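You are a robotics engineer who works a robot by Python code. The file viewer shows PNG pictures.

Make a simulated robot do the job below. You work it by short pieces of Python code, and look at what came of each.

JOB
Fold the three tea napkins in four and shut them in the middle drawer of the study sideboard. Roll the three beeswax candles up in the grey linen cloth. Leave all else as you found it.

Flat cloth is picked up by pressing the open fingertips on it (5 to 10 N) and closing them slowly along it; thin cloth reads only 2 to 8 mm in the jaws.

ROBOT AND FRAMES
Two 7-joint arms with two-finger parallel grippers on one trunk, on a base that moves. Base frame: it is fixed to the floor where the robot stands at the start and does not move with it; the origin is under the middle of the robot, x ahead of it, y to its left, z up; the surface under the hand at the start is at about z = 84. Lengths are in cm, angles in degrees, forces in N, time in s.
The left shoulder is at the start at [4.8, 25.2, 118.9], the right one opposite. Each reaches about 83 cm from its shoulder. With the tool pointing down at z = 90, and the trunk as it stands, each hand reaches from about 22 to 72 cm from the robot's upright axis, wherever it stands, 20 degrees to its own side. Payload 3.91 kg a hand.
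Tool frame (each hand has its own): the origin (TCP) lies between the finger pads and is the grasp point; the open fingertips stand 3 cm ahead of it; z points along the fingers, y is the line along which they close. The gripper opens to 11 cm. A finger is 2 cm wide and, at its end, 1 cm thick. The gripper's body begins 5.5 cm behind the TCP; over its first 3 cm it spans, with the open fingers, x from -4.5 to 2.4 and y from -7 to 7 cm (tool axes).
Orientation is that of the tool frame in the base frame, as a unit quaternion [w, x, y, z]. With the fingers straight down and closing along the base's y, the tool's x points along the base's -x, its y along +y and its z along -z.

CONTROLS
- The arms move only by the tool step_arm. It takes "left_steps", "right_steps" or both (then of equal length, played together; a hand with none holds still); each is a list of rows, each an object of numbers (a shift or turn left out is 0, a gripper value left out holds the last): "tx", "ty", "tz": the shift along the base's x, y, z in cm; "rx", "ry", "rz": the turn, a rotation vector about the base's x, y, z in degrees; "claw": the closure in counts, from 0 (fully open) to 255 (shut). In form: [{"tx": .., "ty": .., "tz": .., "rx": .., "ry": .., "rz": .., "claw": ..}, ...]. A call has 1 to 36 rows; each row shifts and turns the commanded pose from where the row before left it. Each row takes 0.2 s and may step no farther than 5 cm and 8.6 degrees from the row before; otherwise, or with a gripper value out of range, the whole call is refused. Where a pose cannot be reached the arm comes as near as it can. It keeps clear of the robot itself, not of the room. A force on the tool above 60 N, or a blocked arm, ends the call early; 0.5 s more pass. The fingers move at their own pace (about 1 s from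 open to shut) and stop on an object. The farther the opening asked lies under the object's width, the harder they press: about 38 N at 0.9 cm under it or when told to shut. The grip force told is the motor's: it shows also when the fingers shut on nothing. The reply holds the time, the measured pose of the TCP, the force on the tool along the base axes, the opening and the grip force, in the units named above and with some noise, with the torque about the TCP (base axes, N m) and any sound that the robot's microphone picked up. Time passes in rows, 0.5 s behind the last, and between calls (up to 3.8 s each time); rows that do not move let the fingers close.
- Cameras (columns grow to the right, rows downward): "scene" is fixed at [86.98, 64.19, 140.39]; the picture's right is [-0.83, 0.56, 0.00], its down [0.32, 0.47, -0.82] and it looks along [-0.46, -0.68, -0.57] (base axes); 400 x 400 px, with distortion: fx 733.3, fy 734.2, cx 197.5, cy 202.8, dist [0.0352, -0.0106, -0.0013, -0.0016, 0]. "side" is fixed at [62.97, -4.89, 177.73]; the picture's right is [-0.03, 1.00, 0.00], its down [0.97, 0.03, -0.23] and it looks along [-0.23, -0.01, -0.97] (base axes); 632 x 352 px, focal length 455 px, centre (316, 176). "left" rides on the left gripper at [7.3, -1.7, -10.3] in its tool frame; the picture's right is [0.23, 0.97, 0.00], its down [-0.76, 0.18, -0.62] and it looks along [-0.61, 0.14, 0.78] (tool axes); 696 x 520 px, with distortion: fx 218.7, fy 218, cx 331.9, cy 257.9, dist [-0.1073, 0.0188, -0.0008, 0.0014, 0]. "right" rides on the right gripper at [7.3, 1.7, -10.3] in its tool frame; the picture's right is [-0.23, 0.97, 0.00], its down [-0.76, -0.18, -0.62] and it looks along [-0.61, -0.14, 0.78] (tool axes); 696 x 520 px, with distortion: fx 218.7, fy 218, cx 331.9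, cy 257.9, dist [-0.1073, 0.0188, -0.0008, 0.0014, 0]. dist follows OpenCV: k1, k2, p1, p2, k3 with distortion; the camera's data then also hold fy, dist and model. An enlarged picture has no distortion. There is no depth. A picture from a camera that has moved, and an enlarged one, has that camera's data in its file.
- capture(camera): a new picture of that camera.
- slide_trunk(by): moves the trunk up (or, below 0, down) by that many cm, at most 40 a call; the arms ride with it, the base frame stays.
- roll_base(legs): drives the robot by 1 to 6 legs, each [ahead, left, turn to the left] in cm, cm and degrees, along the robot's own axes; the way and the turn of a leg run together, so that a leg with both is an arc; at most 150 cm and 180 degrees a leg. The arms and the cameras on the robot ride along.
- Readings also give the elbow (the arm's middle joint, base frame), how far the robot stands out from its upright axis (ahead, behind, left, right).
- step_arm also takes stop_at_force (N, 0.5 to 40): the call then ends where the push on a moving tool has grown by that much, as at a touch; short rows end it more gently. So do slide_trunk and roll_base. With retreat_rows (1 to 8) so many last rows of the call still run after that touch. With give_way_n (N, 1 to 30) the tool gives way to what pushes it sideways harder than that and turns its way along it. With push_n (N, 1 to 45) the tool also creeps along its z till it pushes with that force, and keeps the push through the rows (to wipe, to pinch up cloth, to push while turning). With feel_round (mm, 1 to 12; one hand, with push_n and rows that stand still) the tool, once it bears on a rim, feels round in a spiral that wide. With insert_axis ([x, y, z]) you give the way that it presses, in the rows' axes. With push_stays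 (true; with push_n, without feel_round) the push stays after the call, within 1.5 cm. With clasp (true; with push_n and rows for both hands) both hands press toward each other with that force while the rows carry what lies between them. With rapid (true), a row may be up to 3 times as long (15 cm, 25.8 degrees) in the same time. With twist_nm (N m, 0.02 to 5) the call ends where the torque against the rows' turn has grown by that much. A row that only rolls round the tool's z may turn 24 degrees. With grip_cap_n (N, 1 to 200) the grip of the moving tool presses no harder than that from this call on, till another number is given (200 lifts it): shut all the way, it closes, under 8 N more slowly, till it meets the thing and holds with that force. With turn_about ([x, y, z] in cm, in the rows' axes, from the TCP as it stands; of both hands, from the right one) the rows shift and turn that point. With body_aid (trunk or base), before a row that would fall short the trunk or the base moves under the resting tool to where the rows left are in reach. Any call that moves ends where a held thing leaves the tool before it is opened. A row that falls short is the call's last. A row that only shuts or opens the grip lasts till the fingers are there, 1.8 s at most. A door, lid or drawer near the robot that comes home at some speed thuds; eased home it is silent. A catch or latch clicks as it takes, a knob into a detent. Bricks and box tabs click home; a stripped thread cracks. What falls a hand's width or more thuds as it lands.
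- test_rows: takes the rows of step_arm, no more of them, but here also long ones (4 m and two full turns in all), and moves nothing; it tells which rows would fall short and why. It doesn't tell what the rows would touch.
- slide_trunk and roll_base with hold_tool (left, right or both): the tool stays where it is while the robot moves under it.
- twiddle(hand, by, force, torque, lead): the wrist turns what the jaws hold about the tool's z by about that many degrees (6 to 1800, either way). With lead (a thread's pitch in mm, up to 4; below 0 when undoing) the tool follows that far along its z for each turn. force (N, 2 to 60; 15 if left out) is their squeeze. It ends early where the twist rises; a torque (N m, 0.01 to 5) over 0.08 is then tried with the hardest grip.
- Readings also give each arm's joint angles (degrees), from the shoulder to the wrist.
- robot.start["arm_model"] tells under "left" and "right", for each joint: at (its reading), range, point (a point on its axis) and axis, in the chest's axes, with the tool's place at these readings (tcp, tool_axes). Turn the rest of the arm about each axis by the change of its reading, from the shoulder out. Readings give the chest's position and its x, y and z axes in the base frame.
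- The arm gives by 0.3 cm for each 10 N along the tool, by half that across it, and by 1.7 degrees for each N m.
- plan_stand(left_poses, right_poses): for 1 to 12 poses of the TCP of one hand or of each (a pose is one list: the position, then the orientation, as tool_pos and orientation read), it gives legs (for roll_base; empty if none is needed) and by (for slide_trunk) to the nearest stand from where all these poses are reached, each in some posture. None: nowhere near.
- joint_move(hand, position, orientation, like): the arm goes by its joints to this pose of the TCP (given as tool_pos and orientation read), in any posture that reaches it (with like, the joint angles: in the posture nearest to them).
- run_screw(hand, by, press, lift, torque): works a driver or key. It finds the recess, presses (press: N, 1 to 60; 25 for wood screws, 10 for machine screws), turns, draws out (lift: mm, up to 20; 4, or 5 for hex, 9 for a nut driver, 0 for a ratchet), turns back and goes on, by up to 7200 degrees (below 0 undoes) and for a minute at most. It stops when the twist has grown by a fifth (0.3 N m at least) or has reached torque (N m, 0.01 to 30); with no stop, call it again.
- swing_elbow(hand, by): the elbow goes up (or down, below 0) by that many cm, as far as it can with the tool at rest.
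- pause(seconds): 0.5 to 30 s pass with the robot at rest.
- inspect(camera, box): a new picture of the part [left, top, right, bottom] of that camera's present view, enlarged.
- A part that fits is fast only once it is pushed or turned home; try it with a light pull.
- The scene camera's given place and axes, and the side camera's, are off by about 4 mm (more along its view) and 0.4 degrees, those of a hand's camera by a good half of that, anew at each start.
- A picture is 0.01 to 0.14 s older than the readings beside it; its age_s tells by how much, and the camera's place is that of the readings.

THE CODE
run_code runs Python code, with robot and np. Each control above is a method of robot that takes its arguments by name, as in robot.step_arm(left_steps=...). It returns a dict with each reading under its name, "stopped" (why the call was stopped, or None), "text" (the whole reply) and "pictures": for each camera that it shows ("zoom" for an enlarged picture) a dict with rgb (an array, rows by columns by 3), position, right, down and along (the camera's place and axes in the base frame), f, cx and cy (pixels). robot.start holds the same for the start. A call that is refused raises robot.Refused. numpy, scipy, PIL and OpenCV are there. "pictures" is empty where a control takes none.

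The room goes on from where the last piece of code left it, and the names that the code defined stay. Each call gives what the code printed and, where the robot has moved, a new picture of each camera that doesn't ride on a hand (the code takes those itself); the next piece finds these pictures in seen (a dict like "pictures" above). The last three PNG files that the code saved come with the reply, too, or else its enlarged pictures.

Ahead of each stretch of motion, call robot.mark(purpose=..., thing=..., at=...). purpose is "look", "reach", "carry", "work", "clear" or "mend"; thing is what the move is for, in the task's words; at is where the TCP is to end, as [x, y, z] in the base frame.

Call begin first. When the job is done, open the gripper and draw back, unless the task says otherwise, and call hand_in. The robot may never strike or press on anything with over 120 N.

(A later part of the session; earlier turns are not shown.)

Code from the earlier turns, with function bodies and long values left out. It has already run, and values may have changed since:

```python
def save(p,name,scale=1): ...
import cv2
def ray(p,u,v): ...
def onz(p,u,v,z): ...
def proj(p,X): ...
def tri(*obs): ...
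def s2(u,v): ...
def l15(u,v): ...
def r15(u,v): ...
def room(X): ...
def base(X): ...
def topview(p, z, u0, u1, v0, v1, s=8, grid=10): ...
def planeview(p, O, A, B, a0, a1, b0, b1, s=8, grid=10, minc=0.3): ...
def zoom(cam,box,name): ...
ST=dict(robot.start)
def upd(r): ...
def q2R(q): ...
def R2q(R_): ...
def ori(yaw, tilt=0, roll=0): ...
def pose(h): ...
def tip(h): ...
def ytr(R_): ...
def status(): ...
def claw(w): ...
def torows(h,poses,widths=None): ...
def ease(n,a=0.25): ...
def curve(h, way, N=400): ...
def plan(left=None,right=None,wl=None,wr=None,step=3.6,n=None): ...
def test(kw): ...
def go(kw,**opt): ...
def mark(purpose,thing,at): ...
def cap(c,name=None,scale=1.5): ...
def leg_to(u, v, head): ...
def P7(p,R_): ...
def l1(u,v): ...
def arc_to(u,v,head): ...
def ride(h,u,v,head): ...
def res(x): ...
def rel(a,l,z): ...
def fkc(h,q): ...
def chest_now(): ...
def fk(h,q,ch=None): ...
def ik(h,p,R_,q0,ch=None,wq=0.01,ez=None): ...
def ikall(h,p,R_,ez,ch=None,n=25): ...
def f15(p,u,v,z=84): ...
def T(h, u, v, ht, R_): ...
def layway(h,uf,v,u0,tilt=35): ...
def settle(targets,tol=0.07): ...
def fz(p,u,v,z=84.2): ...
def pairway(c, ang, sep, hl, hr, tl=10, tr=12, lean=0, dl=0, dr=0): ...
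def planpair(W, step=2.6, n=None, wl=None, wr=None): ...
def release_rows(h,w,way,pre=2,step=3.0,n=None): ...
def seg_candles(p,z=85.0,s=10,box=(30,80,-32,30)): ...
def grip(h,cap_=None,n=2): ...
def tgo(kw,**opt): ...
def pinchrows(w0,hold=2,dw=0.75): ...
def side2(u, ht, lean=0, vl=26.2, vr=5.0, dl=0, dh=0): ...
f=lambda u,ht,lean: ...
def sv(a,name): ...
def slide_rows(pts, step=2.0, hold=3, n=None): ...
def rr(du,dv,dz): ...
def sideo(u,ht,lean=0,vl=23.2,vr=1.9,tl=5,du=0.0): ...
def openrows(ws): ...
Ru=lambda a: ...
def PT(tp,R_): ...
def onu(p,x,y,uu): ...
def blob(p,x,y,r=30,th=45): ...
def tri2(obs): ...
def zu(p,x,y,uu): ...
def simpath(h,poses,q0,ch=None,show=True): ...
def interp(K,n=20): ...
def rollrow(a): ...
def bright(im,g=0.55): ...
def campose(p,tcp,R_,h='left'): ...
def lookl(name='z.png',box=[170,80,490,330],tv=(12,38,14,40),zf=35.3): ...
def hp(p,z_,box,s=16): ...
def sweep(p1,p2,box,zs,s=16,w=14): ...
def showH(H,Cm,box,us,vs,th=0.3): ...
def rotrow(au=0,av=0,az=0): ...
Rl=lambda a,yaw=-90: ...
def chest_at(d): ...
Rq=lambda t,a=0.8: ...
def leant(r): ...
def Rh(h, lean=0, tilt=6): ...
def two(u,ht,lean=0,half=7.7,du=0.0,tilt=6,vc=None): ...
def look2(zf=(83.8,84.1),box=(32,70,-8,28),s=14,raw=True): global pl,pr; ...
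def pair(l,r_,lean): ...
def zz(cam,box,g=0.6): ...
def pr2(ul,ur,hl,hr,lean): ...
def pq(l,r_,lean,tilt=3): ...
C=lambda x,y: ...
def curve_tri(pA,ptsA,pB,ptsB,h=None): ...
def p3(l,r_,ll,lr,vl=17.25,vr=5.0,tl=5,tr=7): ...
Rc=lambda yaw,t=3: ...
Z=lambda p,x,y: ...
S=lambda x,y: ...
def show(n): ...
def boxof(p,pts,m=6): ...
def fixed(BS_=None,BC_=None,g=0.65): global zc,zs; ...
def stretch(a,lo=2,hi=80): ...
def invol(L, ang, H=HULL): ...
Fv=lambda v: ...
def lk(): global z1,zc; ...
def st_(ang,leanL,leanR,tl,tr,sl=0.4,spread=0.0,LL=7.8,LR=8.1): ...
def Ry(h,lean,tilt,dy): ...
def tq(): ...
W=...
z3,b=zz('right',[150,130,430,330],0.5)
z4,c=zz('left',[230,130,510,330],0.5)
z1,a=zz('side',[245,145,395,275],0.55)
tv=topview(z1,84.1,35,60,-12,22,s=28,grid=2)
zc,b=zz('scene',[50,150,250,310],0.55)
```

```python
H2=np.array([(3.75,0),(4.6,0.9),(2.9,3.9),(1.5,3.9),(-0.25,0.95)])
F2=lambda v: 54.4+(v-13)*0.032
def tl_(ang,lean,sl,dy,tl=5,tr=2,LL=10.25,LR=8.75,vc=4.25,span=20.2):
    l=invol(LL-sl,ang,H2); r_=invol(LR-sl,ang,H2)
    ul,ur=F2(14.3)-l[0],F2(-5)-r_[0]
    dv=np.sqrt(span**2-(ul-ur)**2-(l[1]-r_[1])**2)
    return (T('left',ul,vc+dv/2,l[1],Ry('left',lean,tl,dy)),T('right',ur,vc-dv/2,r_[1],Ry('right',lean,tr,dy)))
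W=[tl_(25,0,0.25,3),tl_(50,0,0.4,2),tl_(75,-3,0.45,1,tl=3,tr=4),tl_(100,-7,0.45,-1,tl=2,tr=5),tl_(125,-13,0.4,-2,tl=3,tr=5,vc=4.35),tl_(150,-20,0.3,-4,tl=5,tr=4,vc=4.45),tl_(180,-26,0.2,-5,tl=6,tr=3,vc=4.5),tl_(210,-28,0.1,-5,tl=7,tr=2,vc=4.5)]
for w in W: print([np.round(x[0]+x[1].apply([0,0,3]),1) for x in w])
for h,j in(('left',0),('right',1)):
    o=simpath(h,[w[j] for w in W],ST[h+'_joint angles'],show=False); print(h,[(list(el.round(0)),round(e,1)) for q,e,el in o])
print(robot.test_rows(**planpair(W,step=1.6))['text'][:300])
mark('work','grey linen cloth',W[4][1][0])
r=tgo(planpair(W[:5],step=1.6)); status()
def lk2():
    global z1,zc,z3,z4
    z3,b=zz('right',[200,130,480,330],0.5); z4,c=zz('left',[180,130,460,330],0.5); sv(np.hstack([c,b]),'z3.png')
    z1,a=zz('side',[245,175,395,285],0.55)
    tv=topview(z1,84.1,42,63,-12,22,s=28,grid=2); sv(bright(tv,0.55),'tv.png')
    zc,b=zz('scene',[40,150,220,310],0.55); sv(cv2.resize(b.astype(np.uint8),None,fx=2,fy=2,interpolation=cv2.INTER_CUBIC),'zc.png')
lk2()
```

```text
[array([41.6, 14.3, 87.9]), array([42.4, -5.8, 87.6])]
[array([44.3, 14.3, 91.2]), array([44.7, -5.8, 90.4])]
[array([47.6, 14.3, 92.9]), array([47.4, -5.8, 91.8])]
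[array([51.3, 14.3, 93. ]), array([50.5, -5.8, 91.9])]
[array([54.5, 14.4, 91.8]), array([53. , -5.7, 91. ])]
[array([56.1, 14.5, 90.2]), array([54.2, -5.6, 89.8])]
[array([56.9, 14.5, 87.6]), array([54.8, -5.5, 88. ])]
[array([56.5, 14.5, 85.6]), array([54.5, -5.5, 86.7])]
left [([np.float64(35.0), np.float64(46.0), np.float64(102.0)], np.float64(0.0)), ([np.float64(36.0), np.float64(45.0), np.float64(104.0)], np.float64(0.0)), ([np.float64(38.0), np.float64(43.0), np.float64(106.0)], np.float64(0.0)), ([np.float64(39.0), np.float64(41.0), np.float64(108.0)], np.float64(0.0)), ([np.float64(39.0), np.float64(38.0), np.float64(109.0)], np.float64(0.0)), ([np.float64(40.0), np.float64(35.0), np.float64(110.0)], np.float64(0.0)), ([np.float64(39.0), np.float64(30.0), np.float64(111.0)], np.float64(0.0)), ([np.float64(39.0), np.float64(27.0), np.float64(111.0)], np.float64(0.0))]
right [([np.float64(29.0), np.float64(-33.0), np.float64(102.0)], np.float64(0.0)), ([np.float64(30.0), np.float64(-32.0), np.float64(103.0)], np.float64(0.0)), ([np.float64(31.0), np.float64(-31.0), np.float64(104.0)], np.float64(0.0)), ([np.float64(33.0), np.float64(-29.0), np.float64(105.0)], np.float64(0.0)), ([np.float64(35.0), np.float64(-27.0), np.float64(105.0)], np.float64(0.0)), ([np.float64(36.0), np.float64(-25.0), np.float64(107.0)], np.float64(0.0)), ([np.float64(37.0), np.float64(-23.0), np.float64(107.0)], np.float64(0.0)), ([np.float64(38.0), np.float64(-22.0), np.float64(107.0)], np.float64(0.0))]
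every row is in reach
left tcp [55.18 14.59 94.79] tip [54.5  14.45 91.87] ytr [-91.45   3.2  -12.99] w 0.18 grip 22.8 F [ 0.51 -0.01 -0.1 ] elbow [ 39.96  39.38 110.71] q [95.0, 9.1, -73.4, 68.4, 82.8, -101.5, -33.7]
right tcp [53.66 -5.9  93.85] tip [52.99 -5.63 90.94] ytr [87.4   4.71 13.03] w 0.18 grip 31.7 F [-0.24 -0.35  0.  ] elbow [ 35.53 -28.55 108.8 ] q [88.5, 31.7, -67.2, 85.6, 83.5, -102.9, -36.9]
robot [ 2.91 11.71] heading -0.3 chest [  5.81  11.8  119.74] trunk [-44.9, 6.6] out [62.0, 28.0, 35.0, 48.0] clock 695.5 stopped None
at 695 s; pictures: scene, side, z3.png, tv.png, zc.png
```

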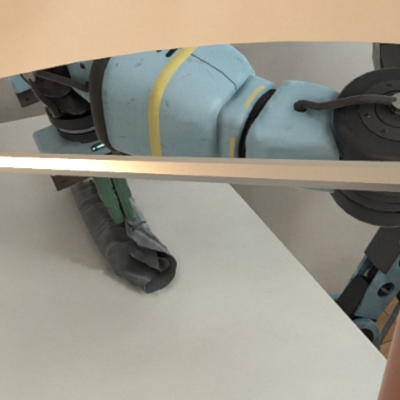

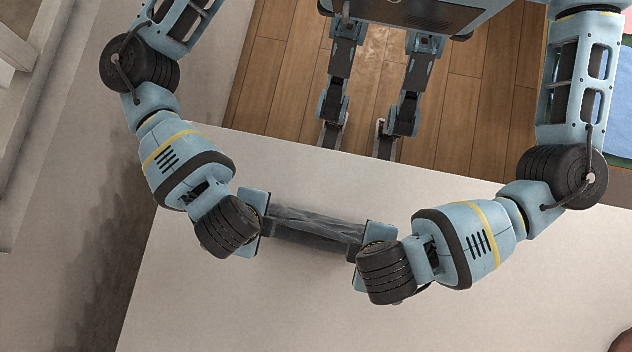

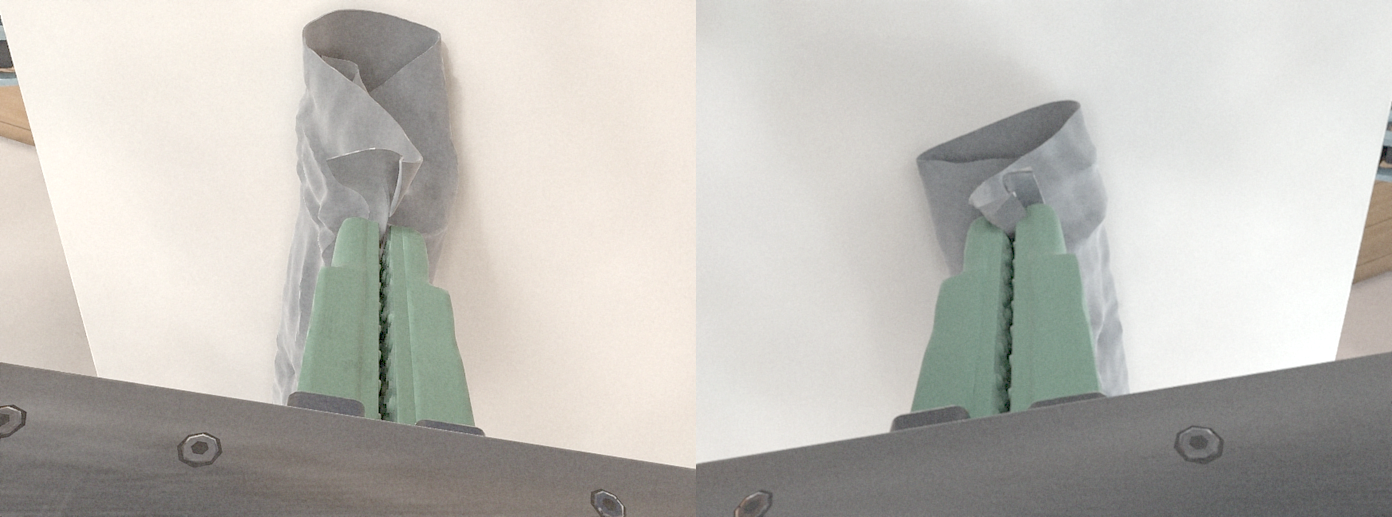

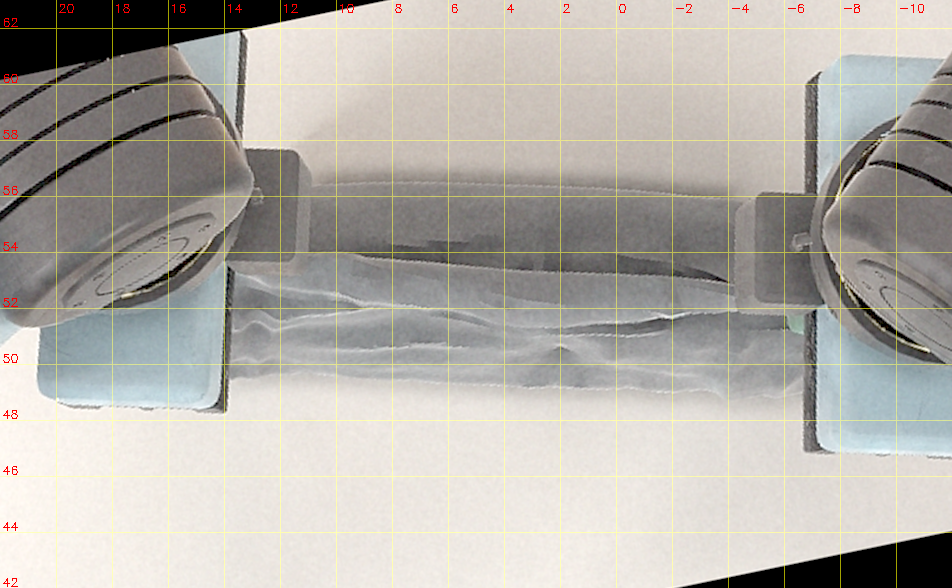

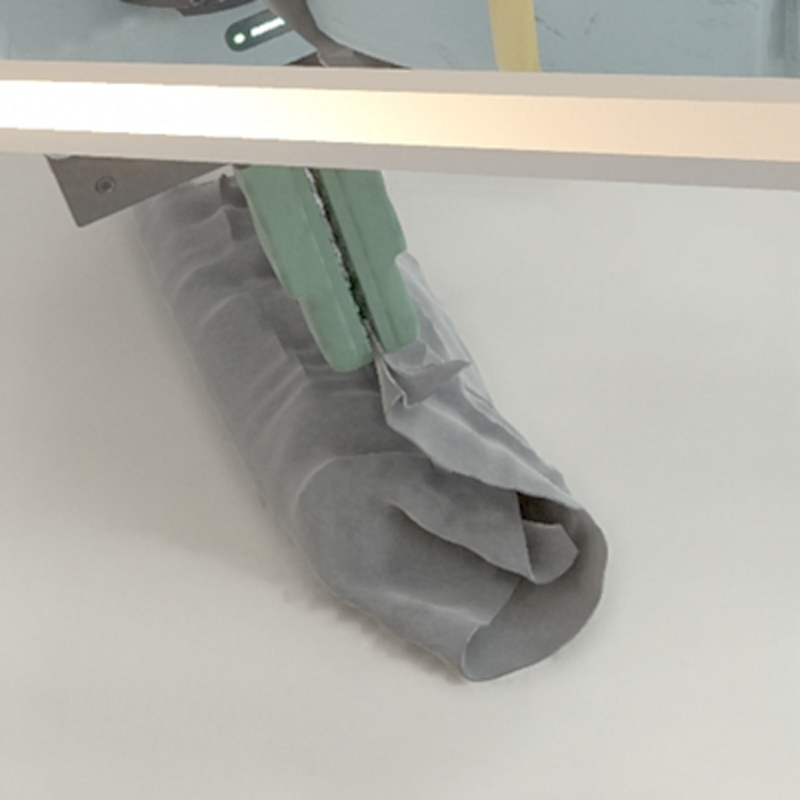

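```python
zc,b=zz('scene',[70,190,190,305],0.5); sv(cv2.resize(stretch(zc['rgb'],1,55).astype(np.uint8),None,fx=2,fy=2,interpolation=cv2.INTER_CUBIC),'zc.png')
z1,a=zz('side',[262,195,368,262],0.55); sv(cv2.resize(stretch(z1['rgb'],1,55).astype(np.uint8),None,fx=2,fy=2,interpolation=cv2.INTER_CUBIC),'z1.png')
z3,b=zz('right',[275,155,395,275],0.5); z4,c=zz('left',[270,125,390,275],0.5); sv(np.hstack([bright(z4['rgb'],0.6),bright(z3['rgb'],0.6)]),'z3.png')
```

```text
at 695 s; pictures: zc.png, z1.png, z3.png
```

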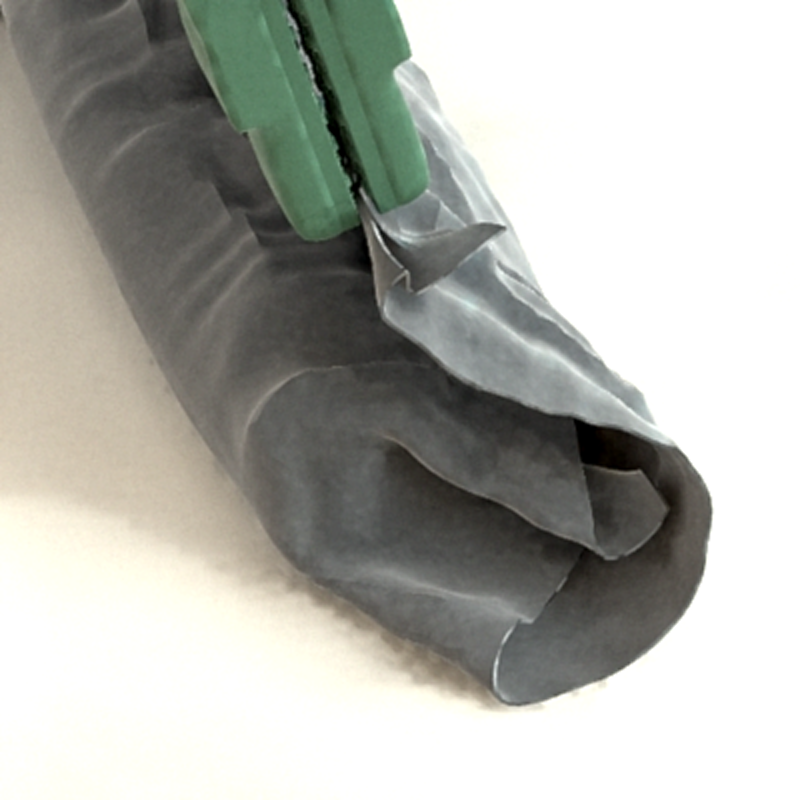

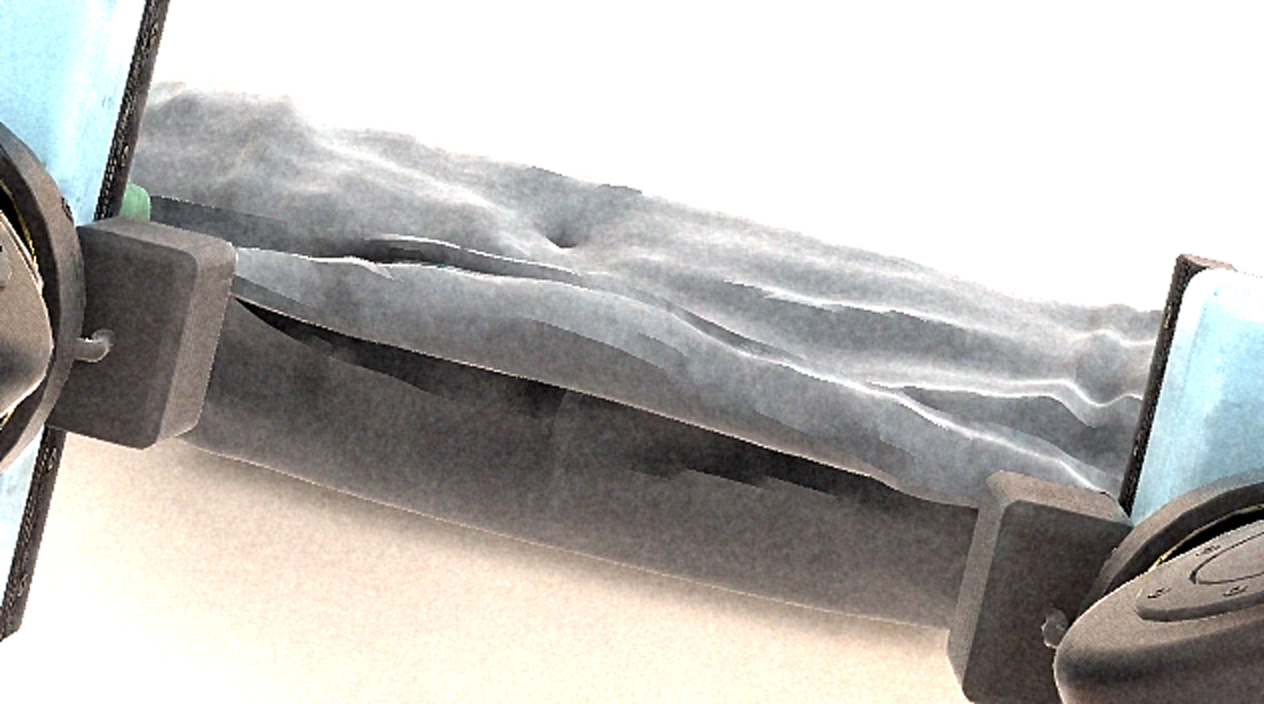

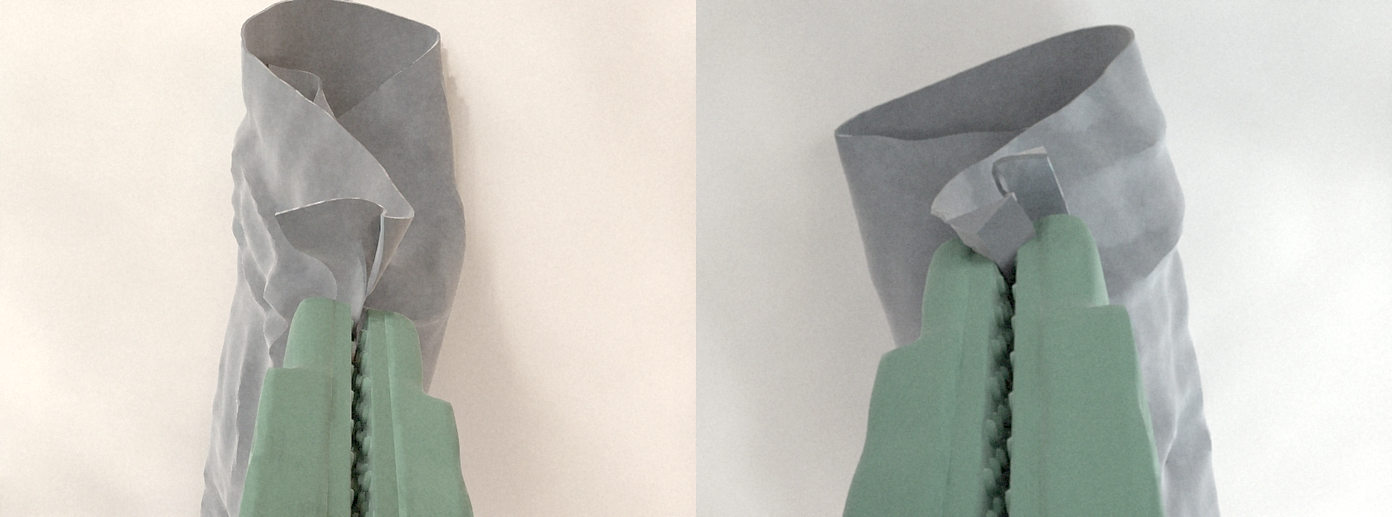

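```python
def hexpts(uc,hc,v,rot=0): return np.array([(uc+1.05*np.cos(np.radians(a+rot)),v,84.1+hc+1.05*np.sin(np.radians(a+rot))) for a in range(0,361,60)])
def ov(z,sets,sc=2,g=0.55):
    im=cv2.resize(bright(z['rgb'],g).astype(np.uint8),None,fx=sc,fy=sc,interpolation=cv2.INTER_CUBIC); im=np.ascontiguousarray(im)
    for P,col in sets:
        q=(proj(z,base(P))*sc).round().astype(np.int32); cv2.polylines(im,[q.reshape(-1,1,2)],False,col,1,cv2.LINE_AA)
    return im
A=[(55.3,0.91),(53.2,0.91),(51.1,0.91)]; B=[(55.3,0.91),(53.2,0.91),(54.25,2.73)]
def sets(C,col):
    o=[]
    for uc,hc in C:
        for v in(13.5,-2.7): o.append((hexpts(uc+(v-13.5)*0.025,hc,v),col))
    return o
sv(np.hstack([ov(zc,sets(A,(255,0,0))),ov(zc,sets(B,(0,0,255)))]),'zc.png')
sv(np.hstack([ov(z4,sets(A,(255,0,0))+sets(B[2:],(0,0,255)),1),ov(z3,sets(A,(255,0,0))+sets(B[2:],(0,0,255)),1)]),'z3.png')
```

```text
at 695 s; pictures: zc.png, z3.png
```

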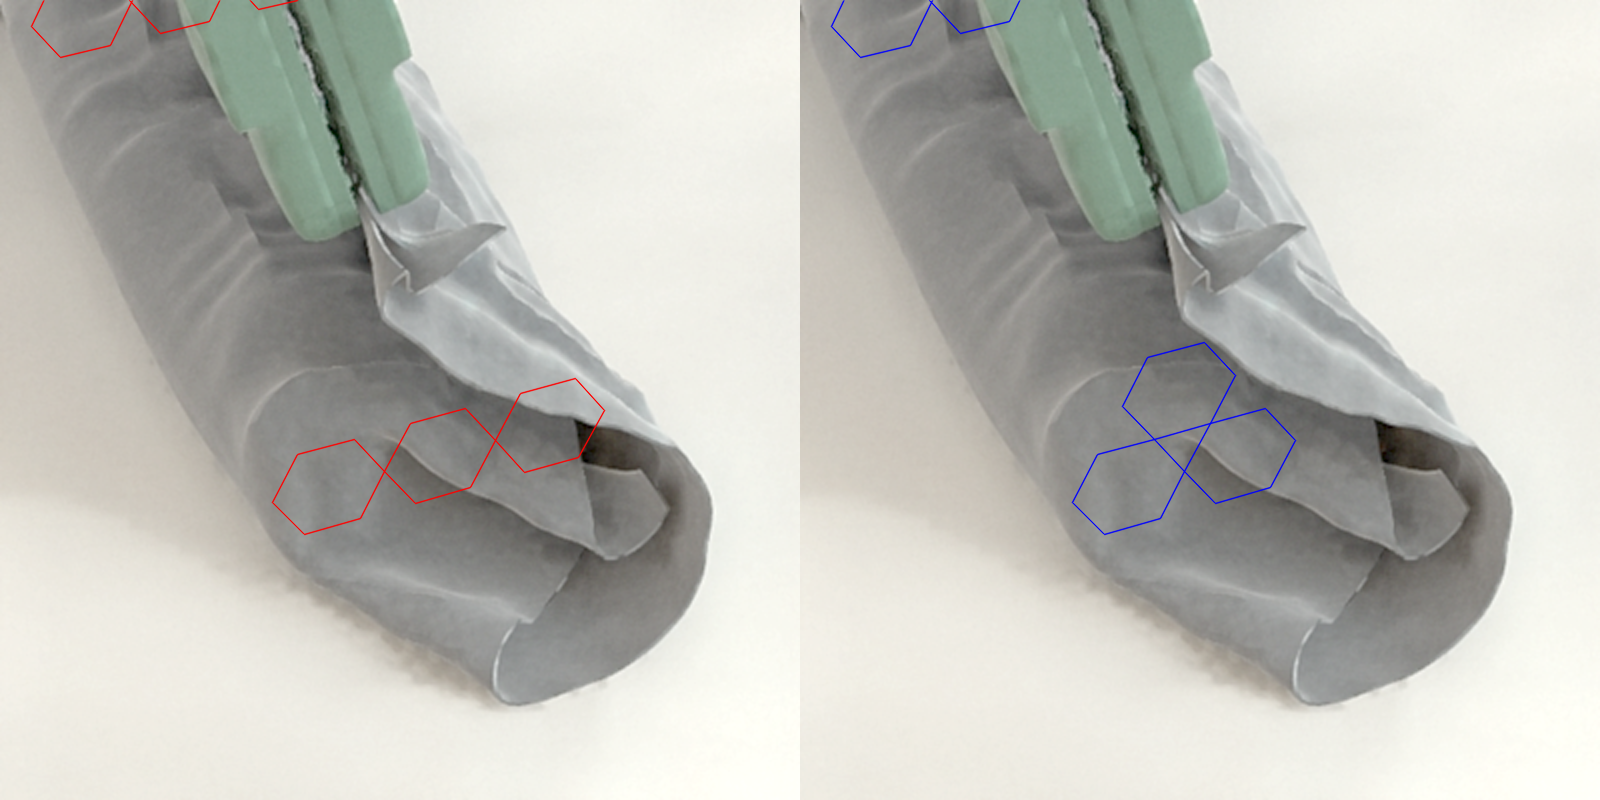

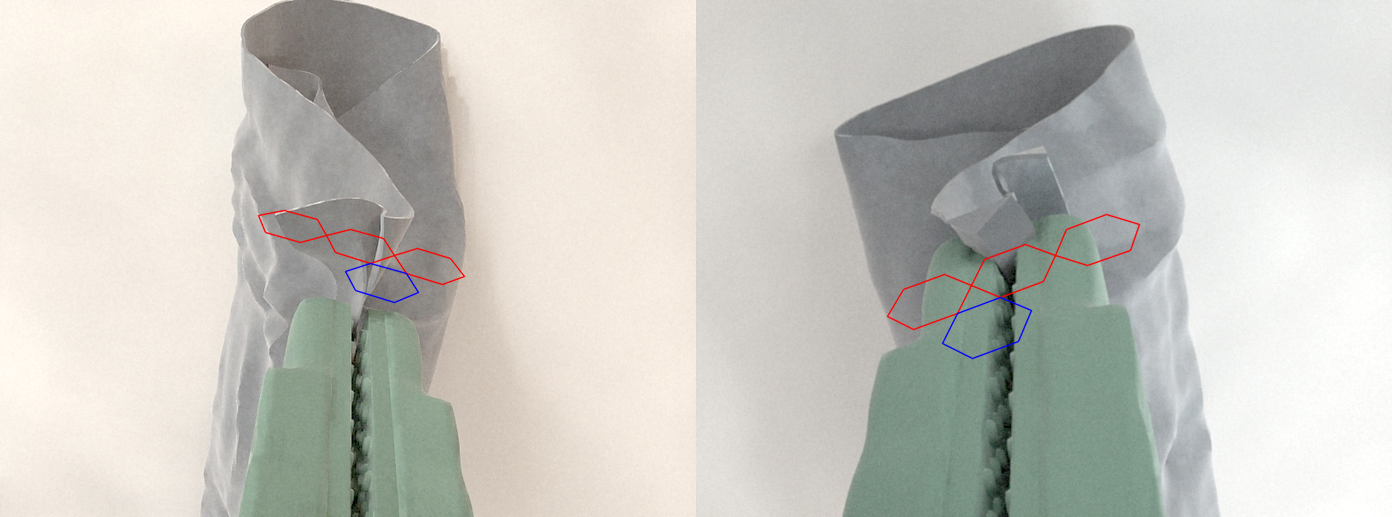

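```python
H2=np.array([(5.8,0),(6.55,0.9),(6.0,2.25),(3.5,2.9),(1.0,2.75),(-0.15,1.0)])
F2=lambda v: 56.45+(v-13)*0.03
W=[tl_(138,-19,0.25,-3,tl=4,tr=4,vc=4.45),tl_(158,-24,0.15,-4,tl=6,tr=3,vc=4.5),tl_(180,-27,0.05,-5,tl=7,tr=2,vc=4.5)]
for w in W: print([np.round(x[0]+x[1].apply([0,0,3]),1) for x in w])
# keep the right fingertips a little above the bundle
W[2]=(T('left',58.1,14.55,3.2,Ry('left',-27,7,-5)),T('right',56.15,-5.55,3.2,Ry('right',-27,2,-5)))
mark('work','grey linen cloth',W[-1][1][0])
r=tgo(planpair(W,step=1.3)); status(); lk2()
```

```text
[array([56. , 14.5, 90.9]), array([54.3, -5.6, 90.2])]
[array([57.4, 14.5, 88.7]), array([55.4, -5.5, 88.5])]
[array([58. , 14.5, 86.6]), array([55.9, -5.5, 87. ])]
NOT RUN: left hand would fall short: row 7, 8 (row 7: the arm is stretched; short by 0.5 cm and 1.0 degrees; the last pose is in reach with the trunk moved by -5.0 cm; with body_aid the robot looks for a place from which the rows are in reach)
Traceback (most recent call last):
  File "code289", line 8, in <module>
    r=tgo(planpair(W,step=1.3)); status(); lk2()
  File "code55", line 6, in tgo
    if not t.startswith('every'): print('NOT RUN:',t); raise RuntimeError('short')
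                                                       ^^^^^^^^^^^^^^^^^^^^^^^^^^^
RuntimeError: short
at 695 s; pictures: scene, side
```

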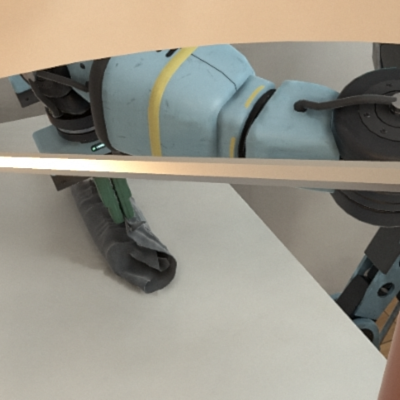

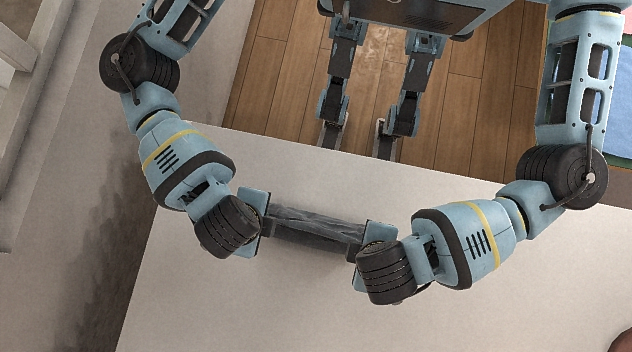

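```python
W=[tl_(138,-16,0.25,-3,tl=5,tr=4,vc=4.45),tl_(158,-18,0.15,-4,tl=7,tr=3,vc=4.5),(T('left',58.1,14.55,3.2,Ry('left',-19,9,-5)),T('right',56.15,-5.55,3.2,Ry('right',-23,2,-5)))]
mark('work','grey linen cloth',W[-1][1][0])
r=tgo(planpair(W,step=1.3)); status(); lk2()
```

```text
left tcp [59.06 14.93 89.66] tip [58.06 14.56 86.86] ytr [-92.05   8.09 -19.26] w 0.18 grip 24.0 F [ 0.46 -0.32  0.3 ] elbow [ 39.75  34.15 109.91] q [93.5, 0.2, -72.6, 40.6, 83.6, -98.5, -54.1]
right tcp [57.26 -5.83 90.02] tip [56.1  -5.63 87.26] ytr [83.96  1.53 23.13] w 0.18 grip 32.0 F [-0.31  0.05 -0.3 ] elbow [ 37.9  -22.54 108.51] q [90.0, 20.6, -69.9, 59.5, 83.8, -106.5, -46.5]
robot [ 2.92 11.7 ] heading -0.3 chest [  5.8   11.79 119.74] trunk [-44.9, 6.6] out [69.0, 28.0, 31.0, 42.0] clock 697.1 stopped None
at 697 s; pictures: scene, side, z3.png, tv.png, zc.png
```

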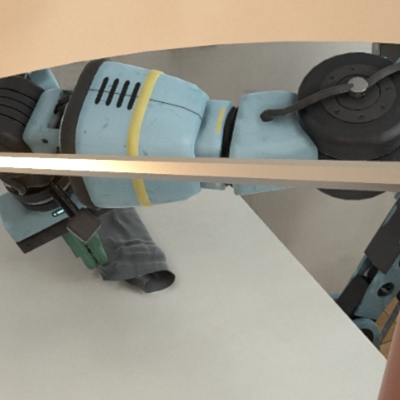

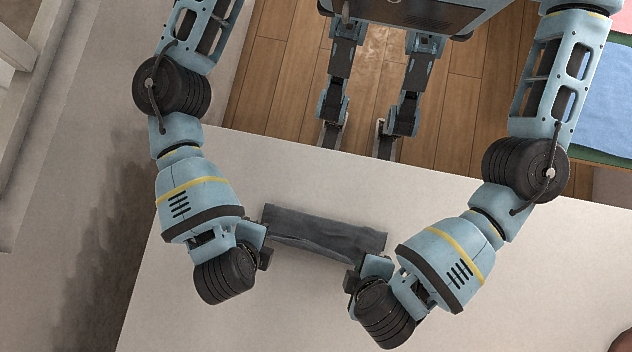

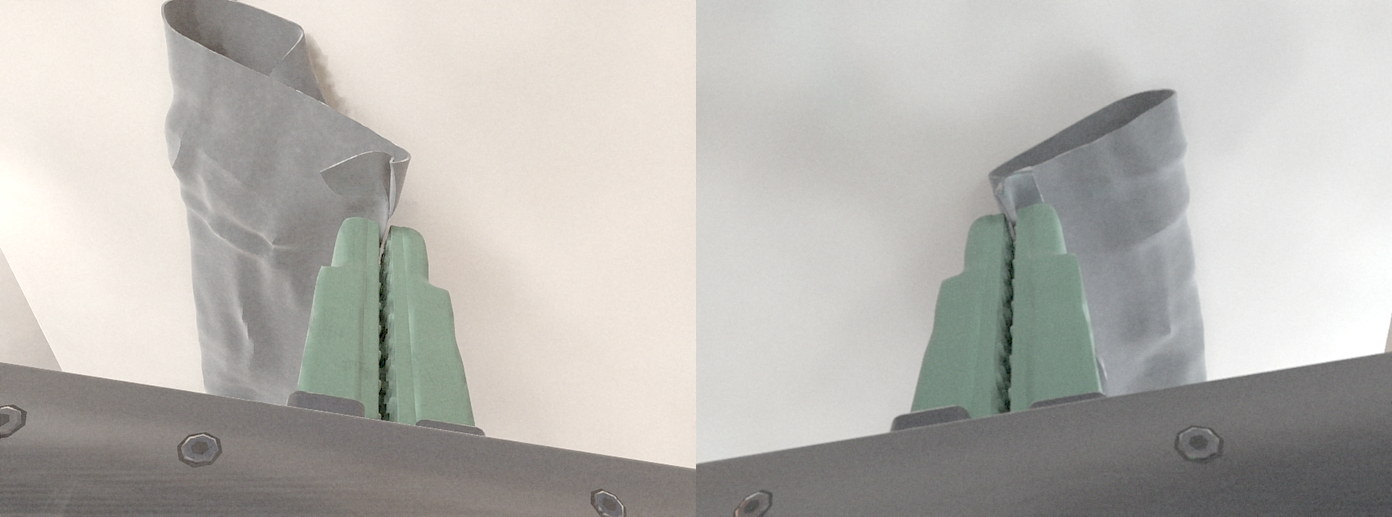

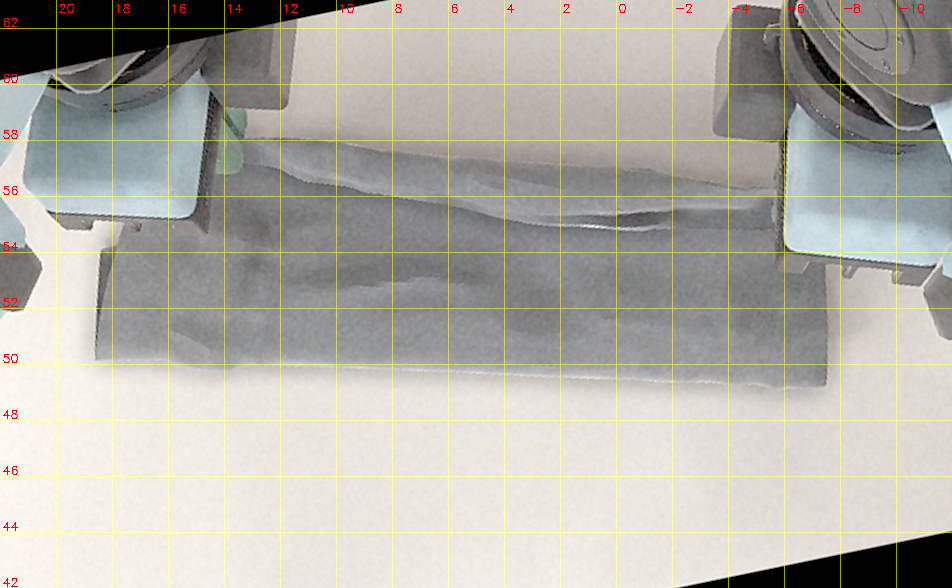

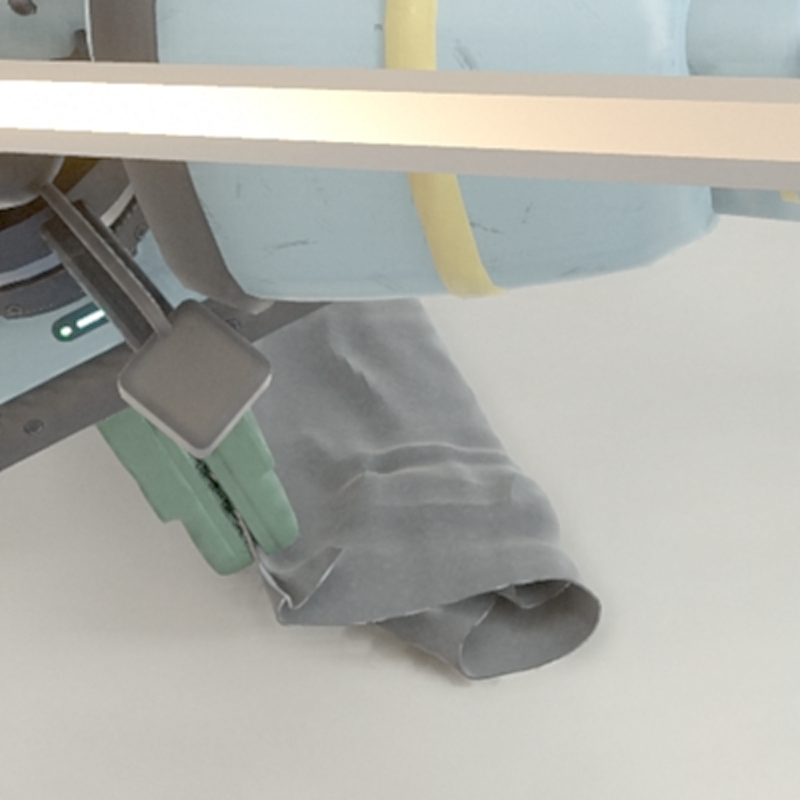

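```python
W=[(T('left',58.15,14.55,2.3,Ry('left',-17,9,-5)),T('right',56.6,-5.55,2.6,Ry('right',-24,2,-5))),
   (T('left',57.9,14.55,1.4,Ry('left',-15,9,-5)),T('right',56.8,-5.55,1.9,Ry('right',-25,2,-5)))]
mark('work','grey linen cloth',W[-1][1][0])
r=tgo(planpair(W,step=0.8,n=4)); status()
W=[(T('left',58.9,14.55,1.3,Ry('left',-12,9,-5)),T('right',57.8,-5.55,1.7,Ry('right',-22,2,-5))),
   (T('left',61.0,14.6,1.2,Ry('left',-6,9,-4)),T('right',60.0,-5.6,1.3,Ry('right',-14,2,-4))),
   (T('left',62.6,15.0,2.6,Ry('left',0,9,-3)),T('right',61.6,-6,2.6,Ry('right',-7,2,-3))),
   (T('left',62.6,17.0,6.0,Ry('left',4,9,-2)),T('right',61.8,-7.5,6.0,Ry('right',0,2,-2)))]
kw=planpair(W,step=1.6,n=11,wl=2.0,wr=2.0)
for h in('left','right'): kw[h+'_steps']=[dict(claw=claw(1.2))]+kw[h+'_steps']
mark('clear','grey linen cloth',W[-1][1][0])
r=tgo(kw); status(); lk2()
```

```text
left tcp [58.72 14.97 88.01] tip [57.92 14.55 85.15] ytr [-92.74   8.94 -15.07] w 0.18 grip 23.2 F [ 0.54 -0.21 -0.1 ] elbow [ 39.36  36.34 108.39] q [90.8, 4.0, -72.9, 49.1, 81.2, -94.2, -50.9]
right tcp [58.08 -5.77 88.73] tip [56.84 -5.55 86.  ] ytr [84.18  2.13 24.62] w 0.18 grip 31.6 F [-0.28 -0.15 -0.1 ] elbow [ 38.34 -20.93 108.38] q [90.0, 17.7, -70.3, 52.4, 83.3, -106.0, -51.1]
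robot [ 2.92 11.7 ] heading -0.3 chest [  5.8   11.82 119.74] trunk [-44.9, 6.6] out [69.0, 28.0, 33.0, 40.0] clock 698.4 stopped None
left tcp [62.43 17.51 92.62] tip [62.61 17.03 89.66] ytr [-92.73   9.12   3.89] w 2.0 grip 0.1 F [ 0.02 -0.1  -0.4 ] elbow [ 39.42  42.32 110.11] q [93.6, 14.3, -73.6, 67.4, 73.2, -84.9, -42.3]
right tcp [61.84 -7.5  92.98] tip [61.82 -7.42 89.98] ytr [87.69  1.67  0.42] w 2.0 grip 0.0 F [-0.14 -0.33  0.  ] elbow [ 37.17 -26.34 110.47] q [92.9, 27.6, -71.4, 72.8, 73.3, -93.7, -45.9]
robot [ 2.92 11.7 ] heading -0.3 chest [  5.77  11.83 119.77] trunk [-44.9, 6.6] out [65.0, 28.0, 38.0, 46.0] clock 701.3 stopped None
at 701 s; pictures: scene, side, z3.png, tv.png, zc.png
```

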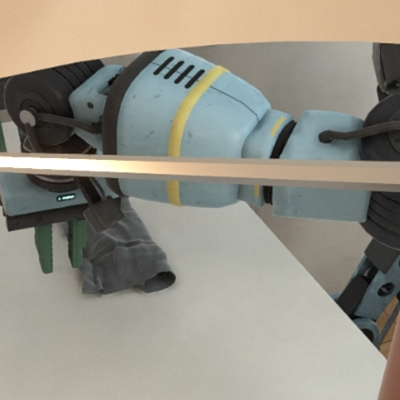

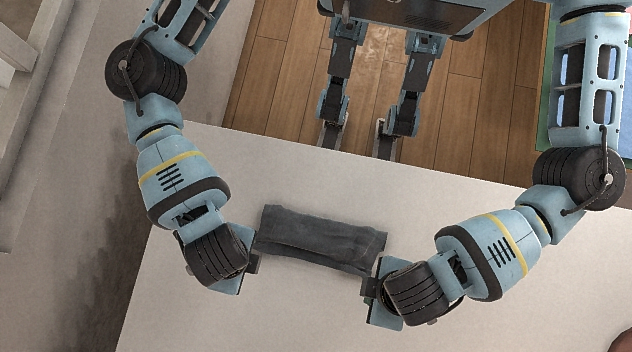

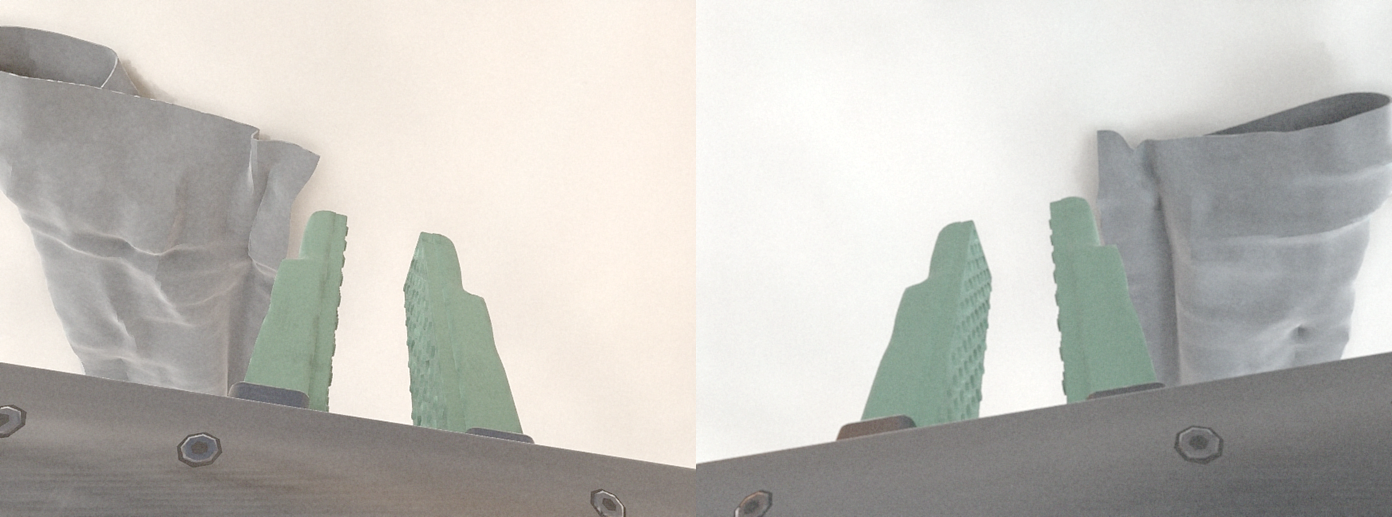

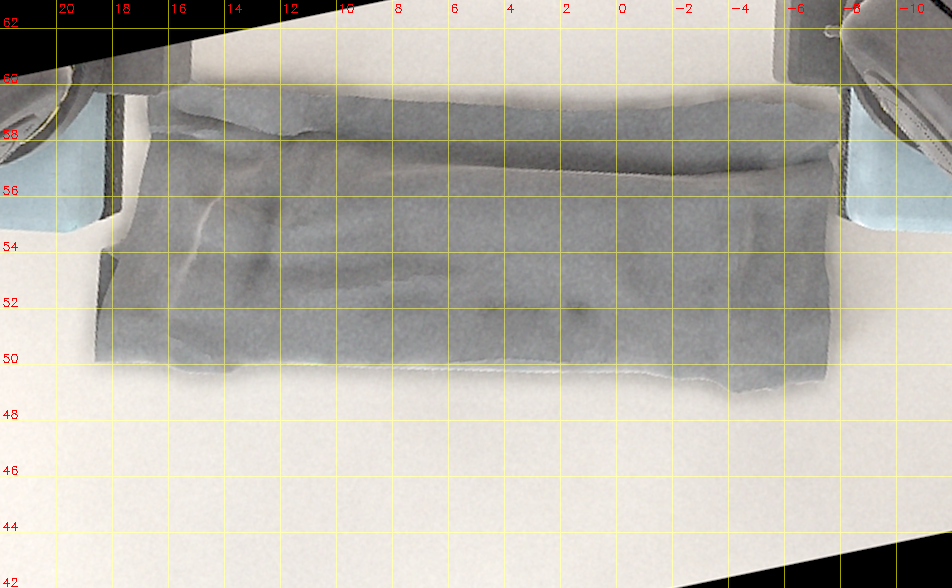

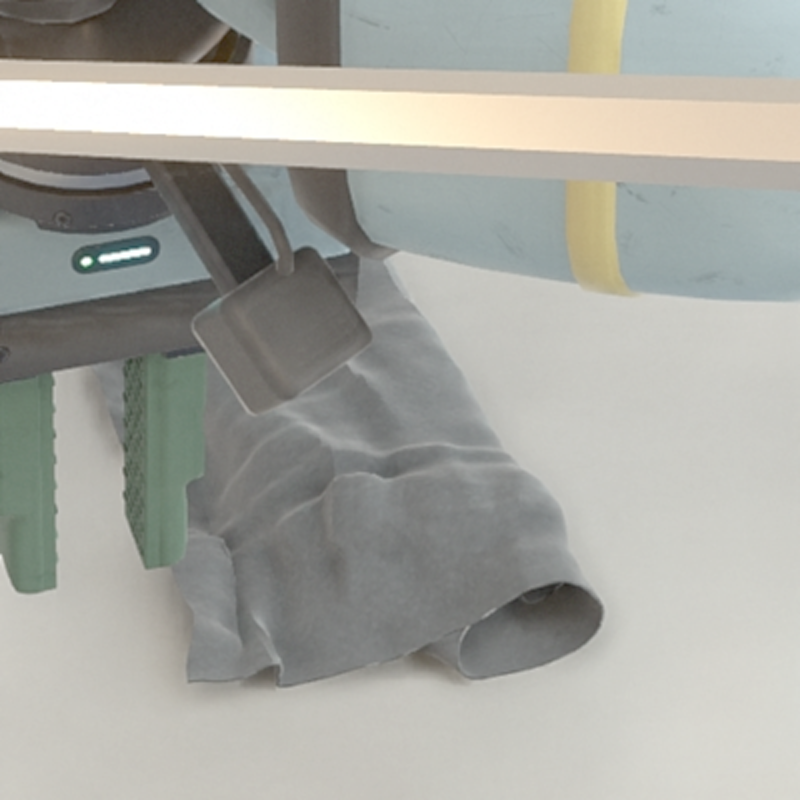

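```python
print(robot.start['left_tool_pos'],robot.start['right_tool_pos'])
RG=Ry('right',0,0,-1.5)
WL=[T('left',57,21,12,Rh('left',4,6)),T('left',43,29,16,Rh('left',0,2))]
WR=[T('right',58.5,-2.5,7.2,RG),T('right',54.0,4.6,6.4,RG),T('right',53.5,5.2,4.4,RG)]
o=simpath('left',WL,ST['left_joint angles'],show=False); print([el.round(1) for q,e,el in o])
kw=plan(left=WL,right=WR,wl=3.0,wr=9.4,step=3.0)
mark('reach','grey linen cloth',WR[-1][0])
r=tgo(kw); status()
z3,b=zz('right',[150,60,530,330],0.5); sv(b,'z3.png')
pr=cap('right'); sv(bright(topview(pr,84.1,44,64,-12,10,s=30,grid=2),0.6),'tv.png')
zc,b=zz('scene',[40,160,220,310],0.55); sv(cv2.resize(b.astype(np.uint8),None,fx=2,fy=2,interpolation=cv2.INTER_CUBIC),'zc.png')
```

```text
[36.63, 44.77, 100.7] [40.31, -28.98, 108.73]
[array([ 38.5,  48.8, 113.9]), array([ 33.1,  58.7, 117.7])]
left tcp [ 42.95  29.08 102.7 ] tip [42.94 28.98 99.7 ] ytr [-89.94   2.04  -0.07] w 3.0 grip 0.0 F [ 0.15 -0.28  0.4 ] elbow [ 33.15  58.17 114.89] q [99.5, 44.4, -71.7, 122.5, 89.1, -101.1, -13.0]
right tcp [53.46  5.2  91.49] tip [53.47  5.2  88.49] ytr [88.59  0.09 -0.07] w 9.36 grip 0.1 F [ 0.13 -0.18 -0.1 ] elbow [ 37.92 -21.42 107.71] q [89.0, 18.7, -74.2, 88.0, 68.8, -97.0, -23.7]
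robot [ 2.91 11.71] heading -0.3 chest [  5.78  11.82 119.77] trunk [-44.9, 6.6] out [57.0, 28.0, 54.0, 40.0] clock 703.9 stopped None
at 704 s; pictures: scene, side, z3.png, tv.png, zc.png
```

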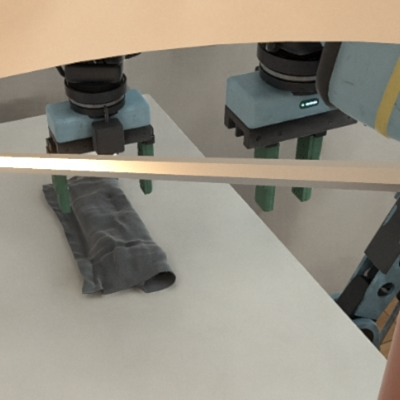

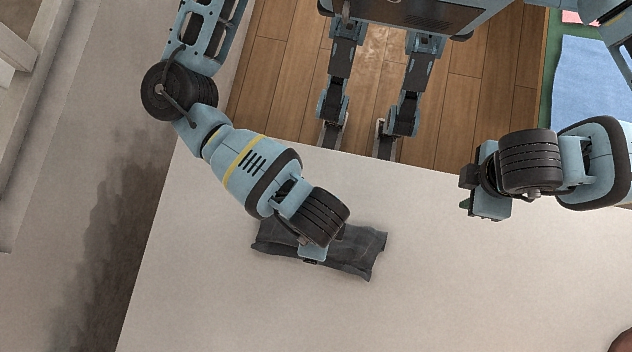

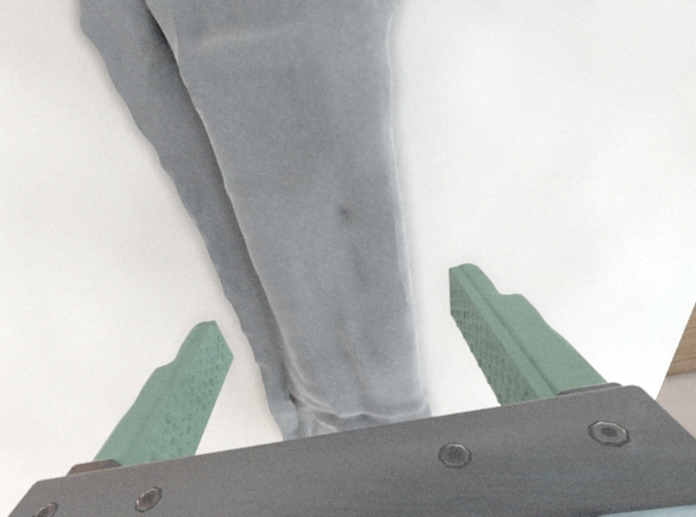

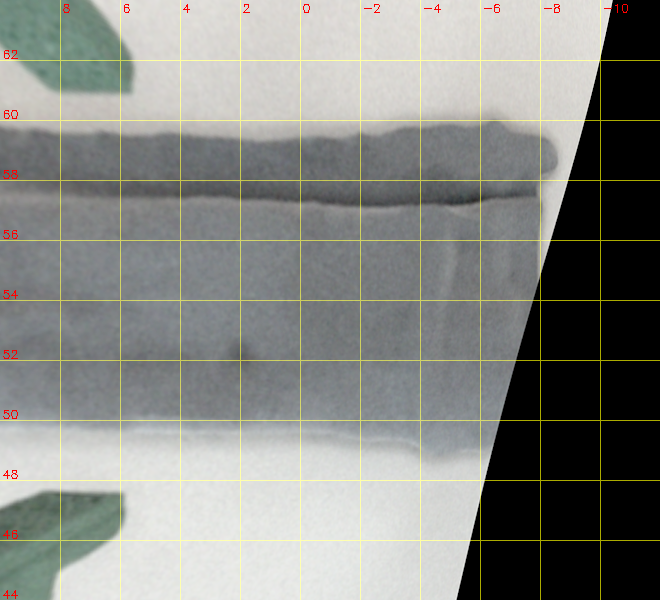

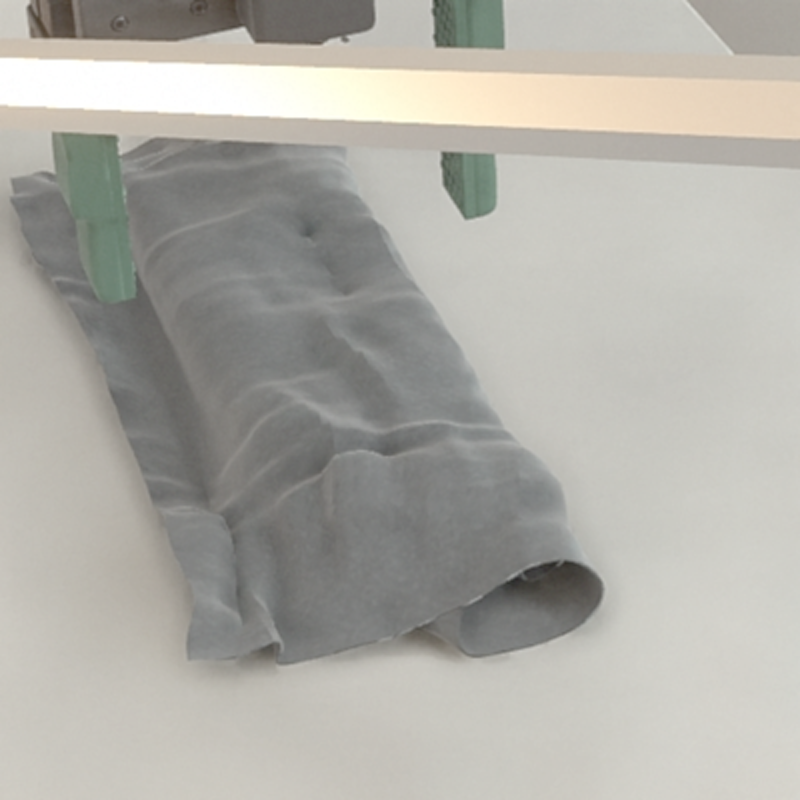

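```python
WR=[T('right',53.45,5.2,0.45,RG)]
mark('reach','grey linen cloth',WR[-1][0])
r=tgo(plan(right=WR,step=1.3,n=4),stop_at_force=3)
r=go(dict(right_steps=[dict(claw=claw(8.2)),dict(claw=claw(7.2)),dict(claw=claw(3.2))]+[dict(tx=0.)]*4),grip_cap_n=4); status()
def lk3():
    global z3,zc,z1
    z3,b=zz('right',[170,60,510,310],0.5); sv(b,'z3.png')
    zc,b=zz('scene',[30,160,210,310],0.55); sv(cv2.resize(b.astype(np.uint8),None,fx=2,fy=2,interpolation=cv2.INTER_CUBIC),'zc.png')
    z1,a=zz('side',[240,185,400,295],0.55)
    tv=topview(z1,84.1,44,66,-12,22,s=28,grid=2); sv(bright(tv,0.55),'tv.png')
lk3()
```

```text
left tcp [ 42.99  29.07 102.73] tip [42.99 28.97 99.73] ytr [-89.86   1.88  -0.08] w 3.0 grip 0.1 F [ 0.45 -0.23  0.1 ] elbow [ 33.17  58.18 115.  ] q [99.3, 44.4, -71.8, 122.3, 89.0, -101.0, -13.1]
right tcp [53.47  5.11 87.48] tip [53.47  5.11 84.48] ytr [88.59  0.09 -0.07] w 5.55 grip 6.3 F [ 0.13 -0.18  0.3 ] elbow [ 37.38 -21.2  106.31] q [86.2, 18.5, -77.0, 85.5, 66.5, -92.5, -24.9]
robot [ 2.92 11.7 ] heading -0.3 chest [  5.72  11.83 119.84] trunk [-44.9, 6.6] out [56.0, 28.0, 54.0, 40.0] clock 709.7 stopped None
at 710 s; pictures: scene, side, z3.png, zc.png, tv.png
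```

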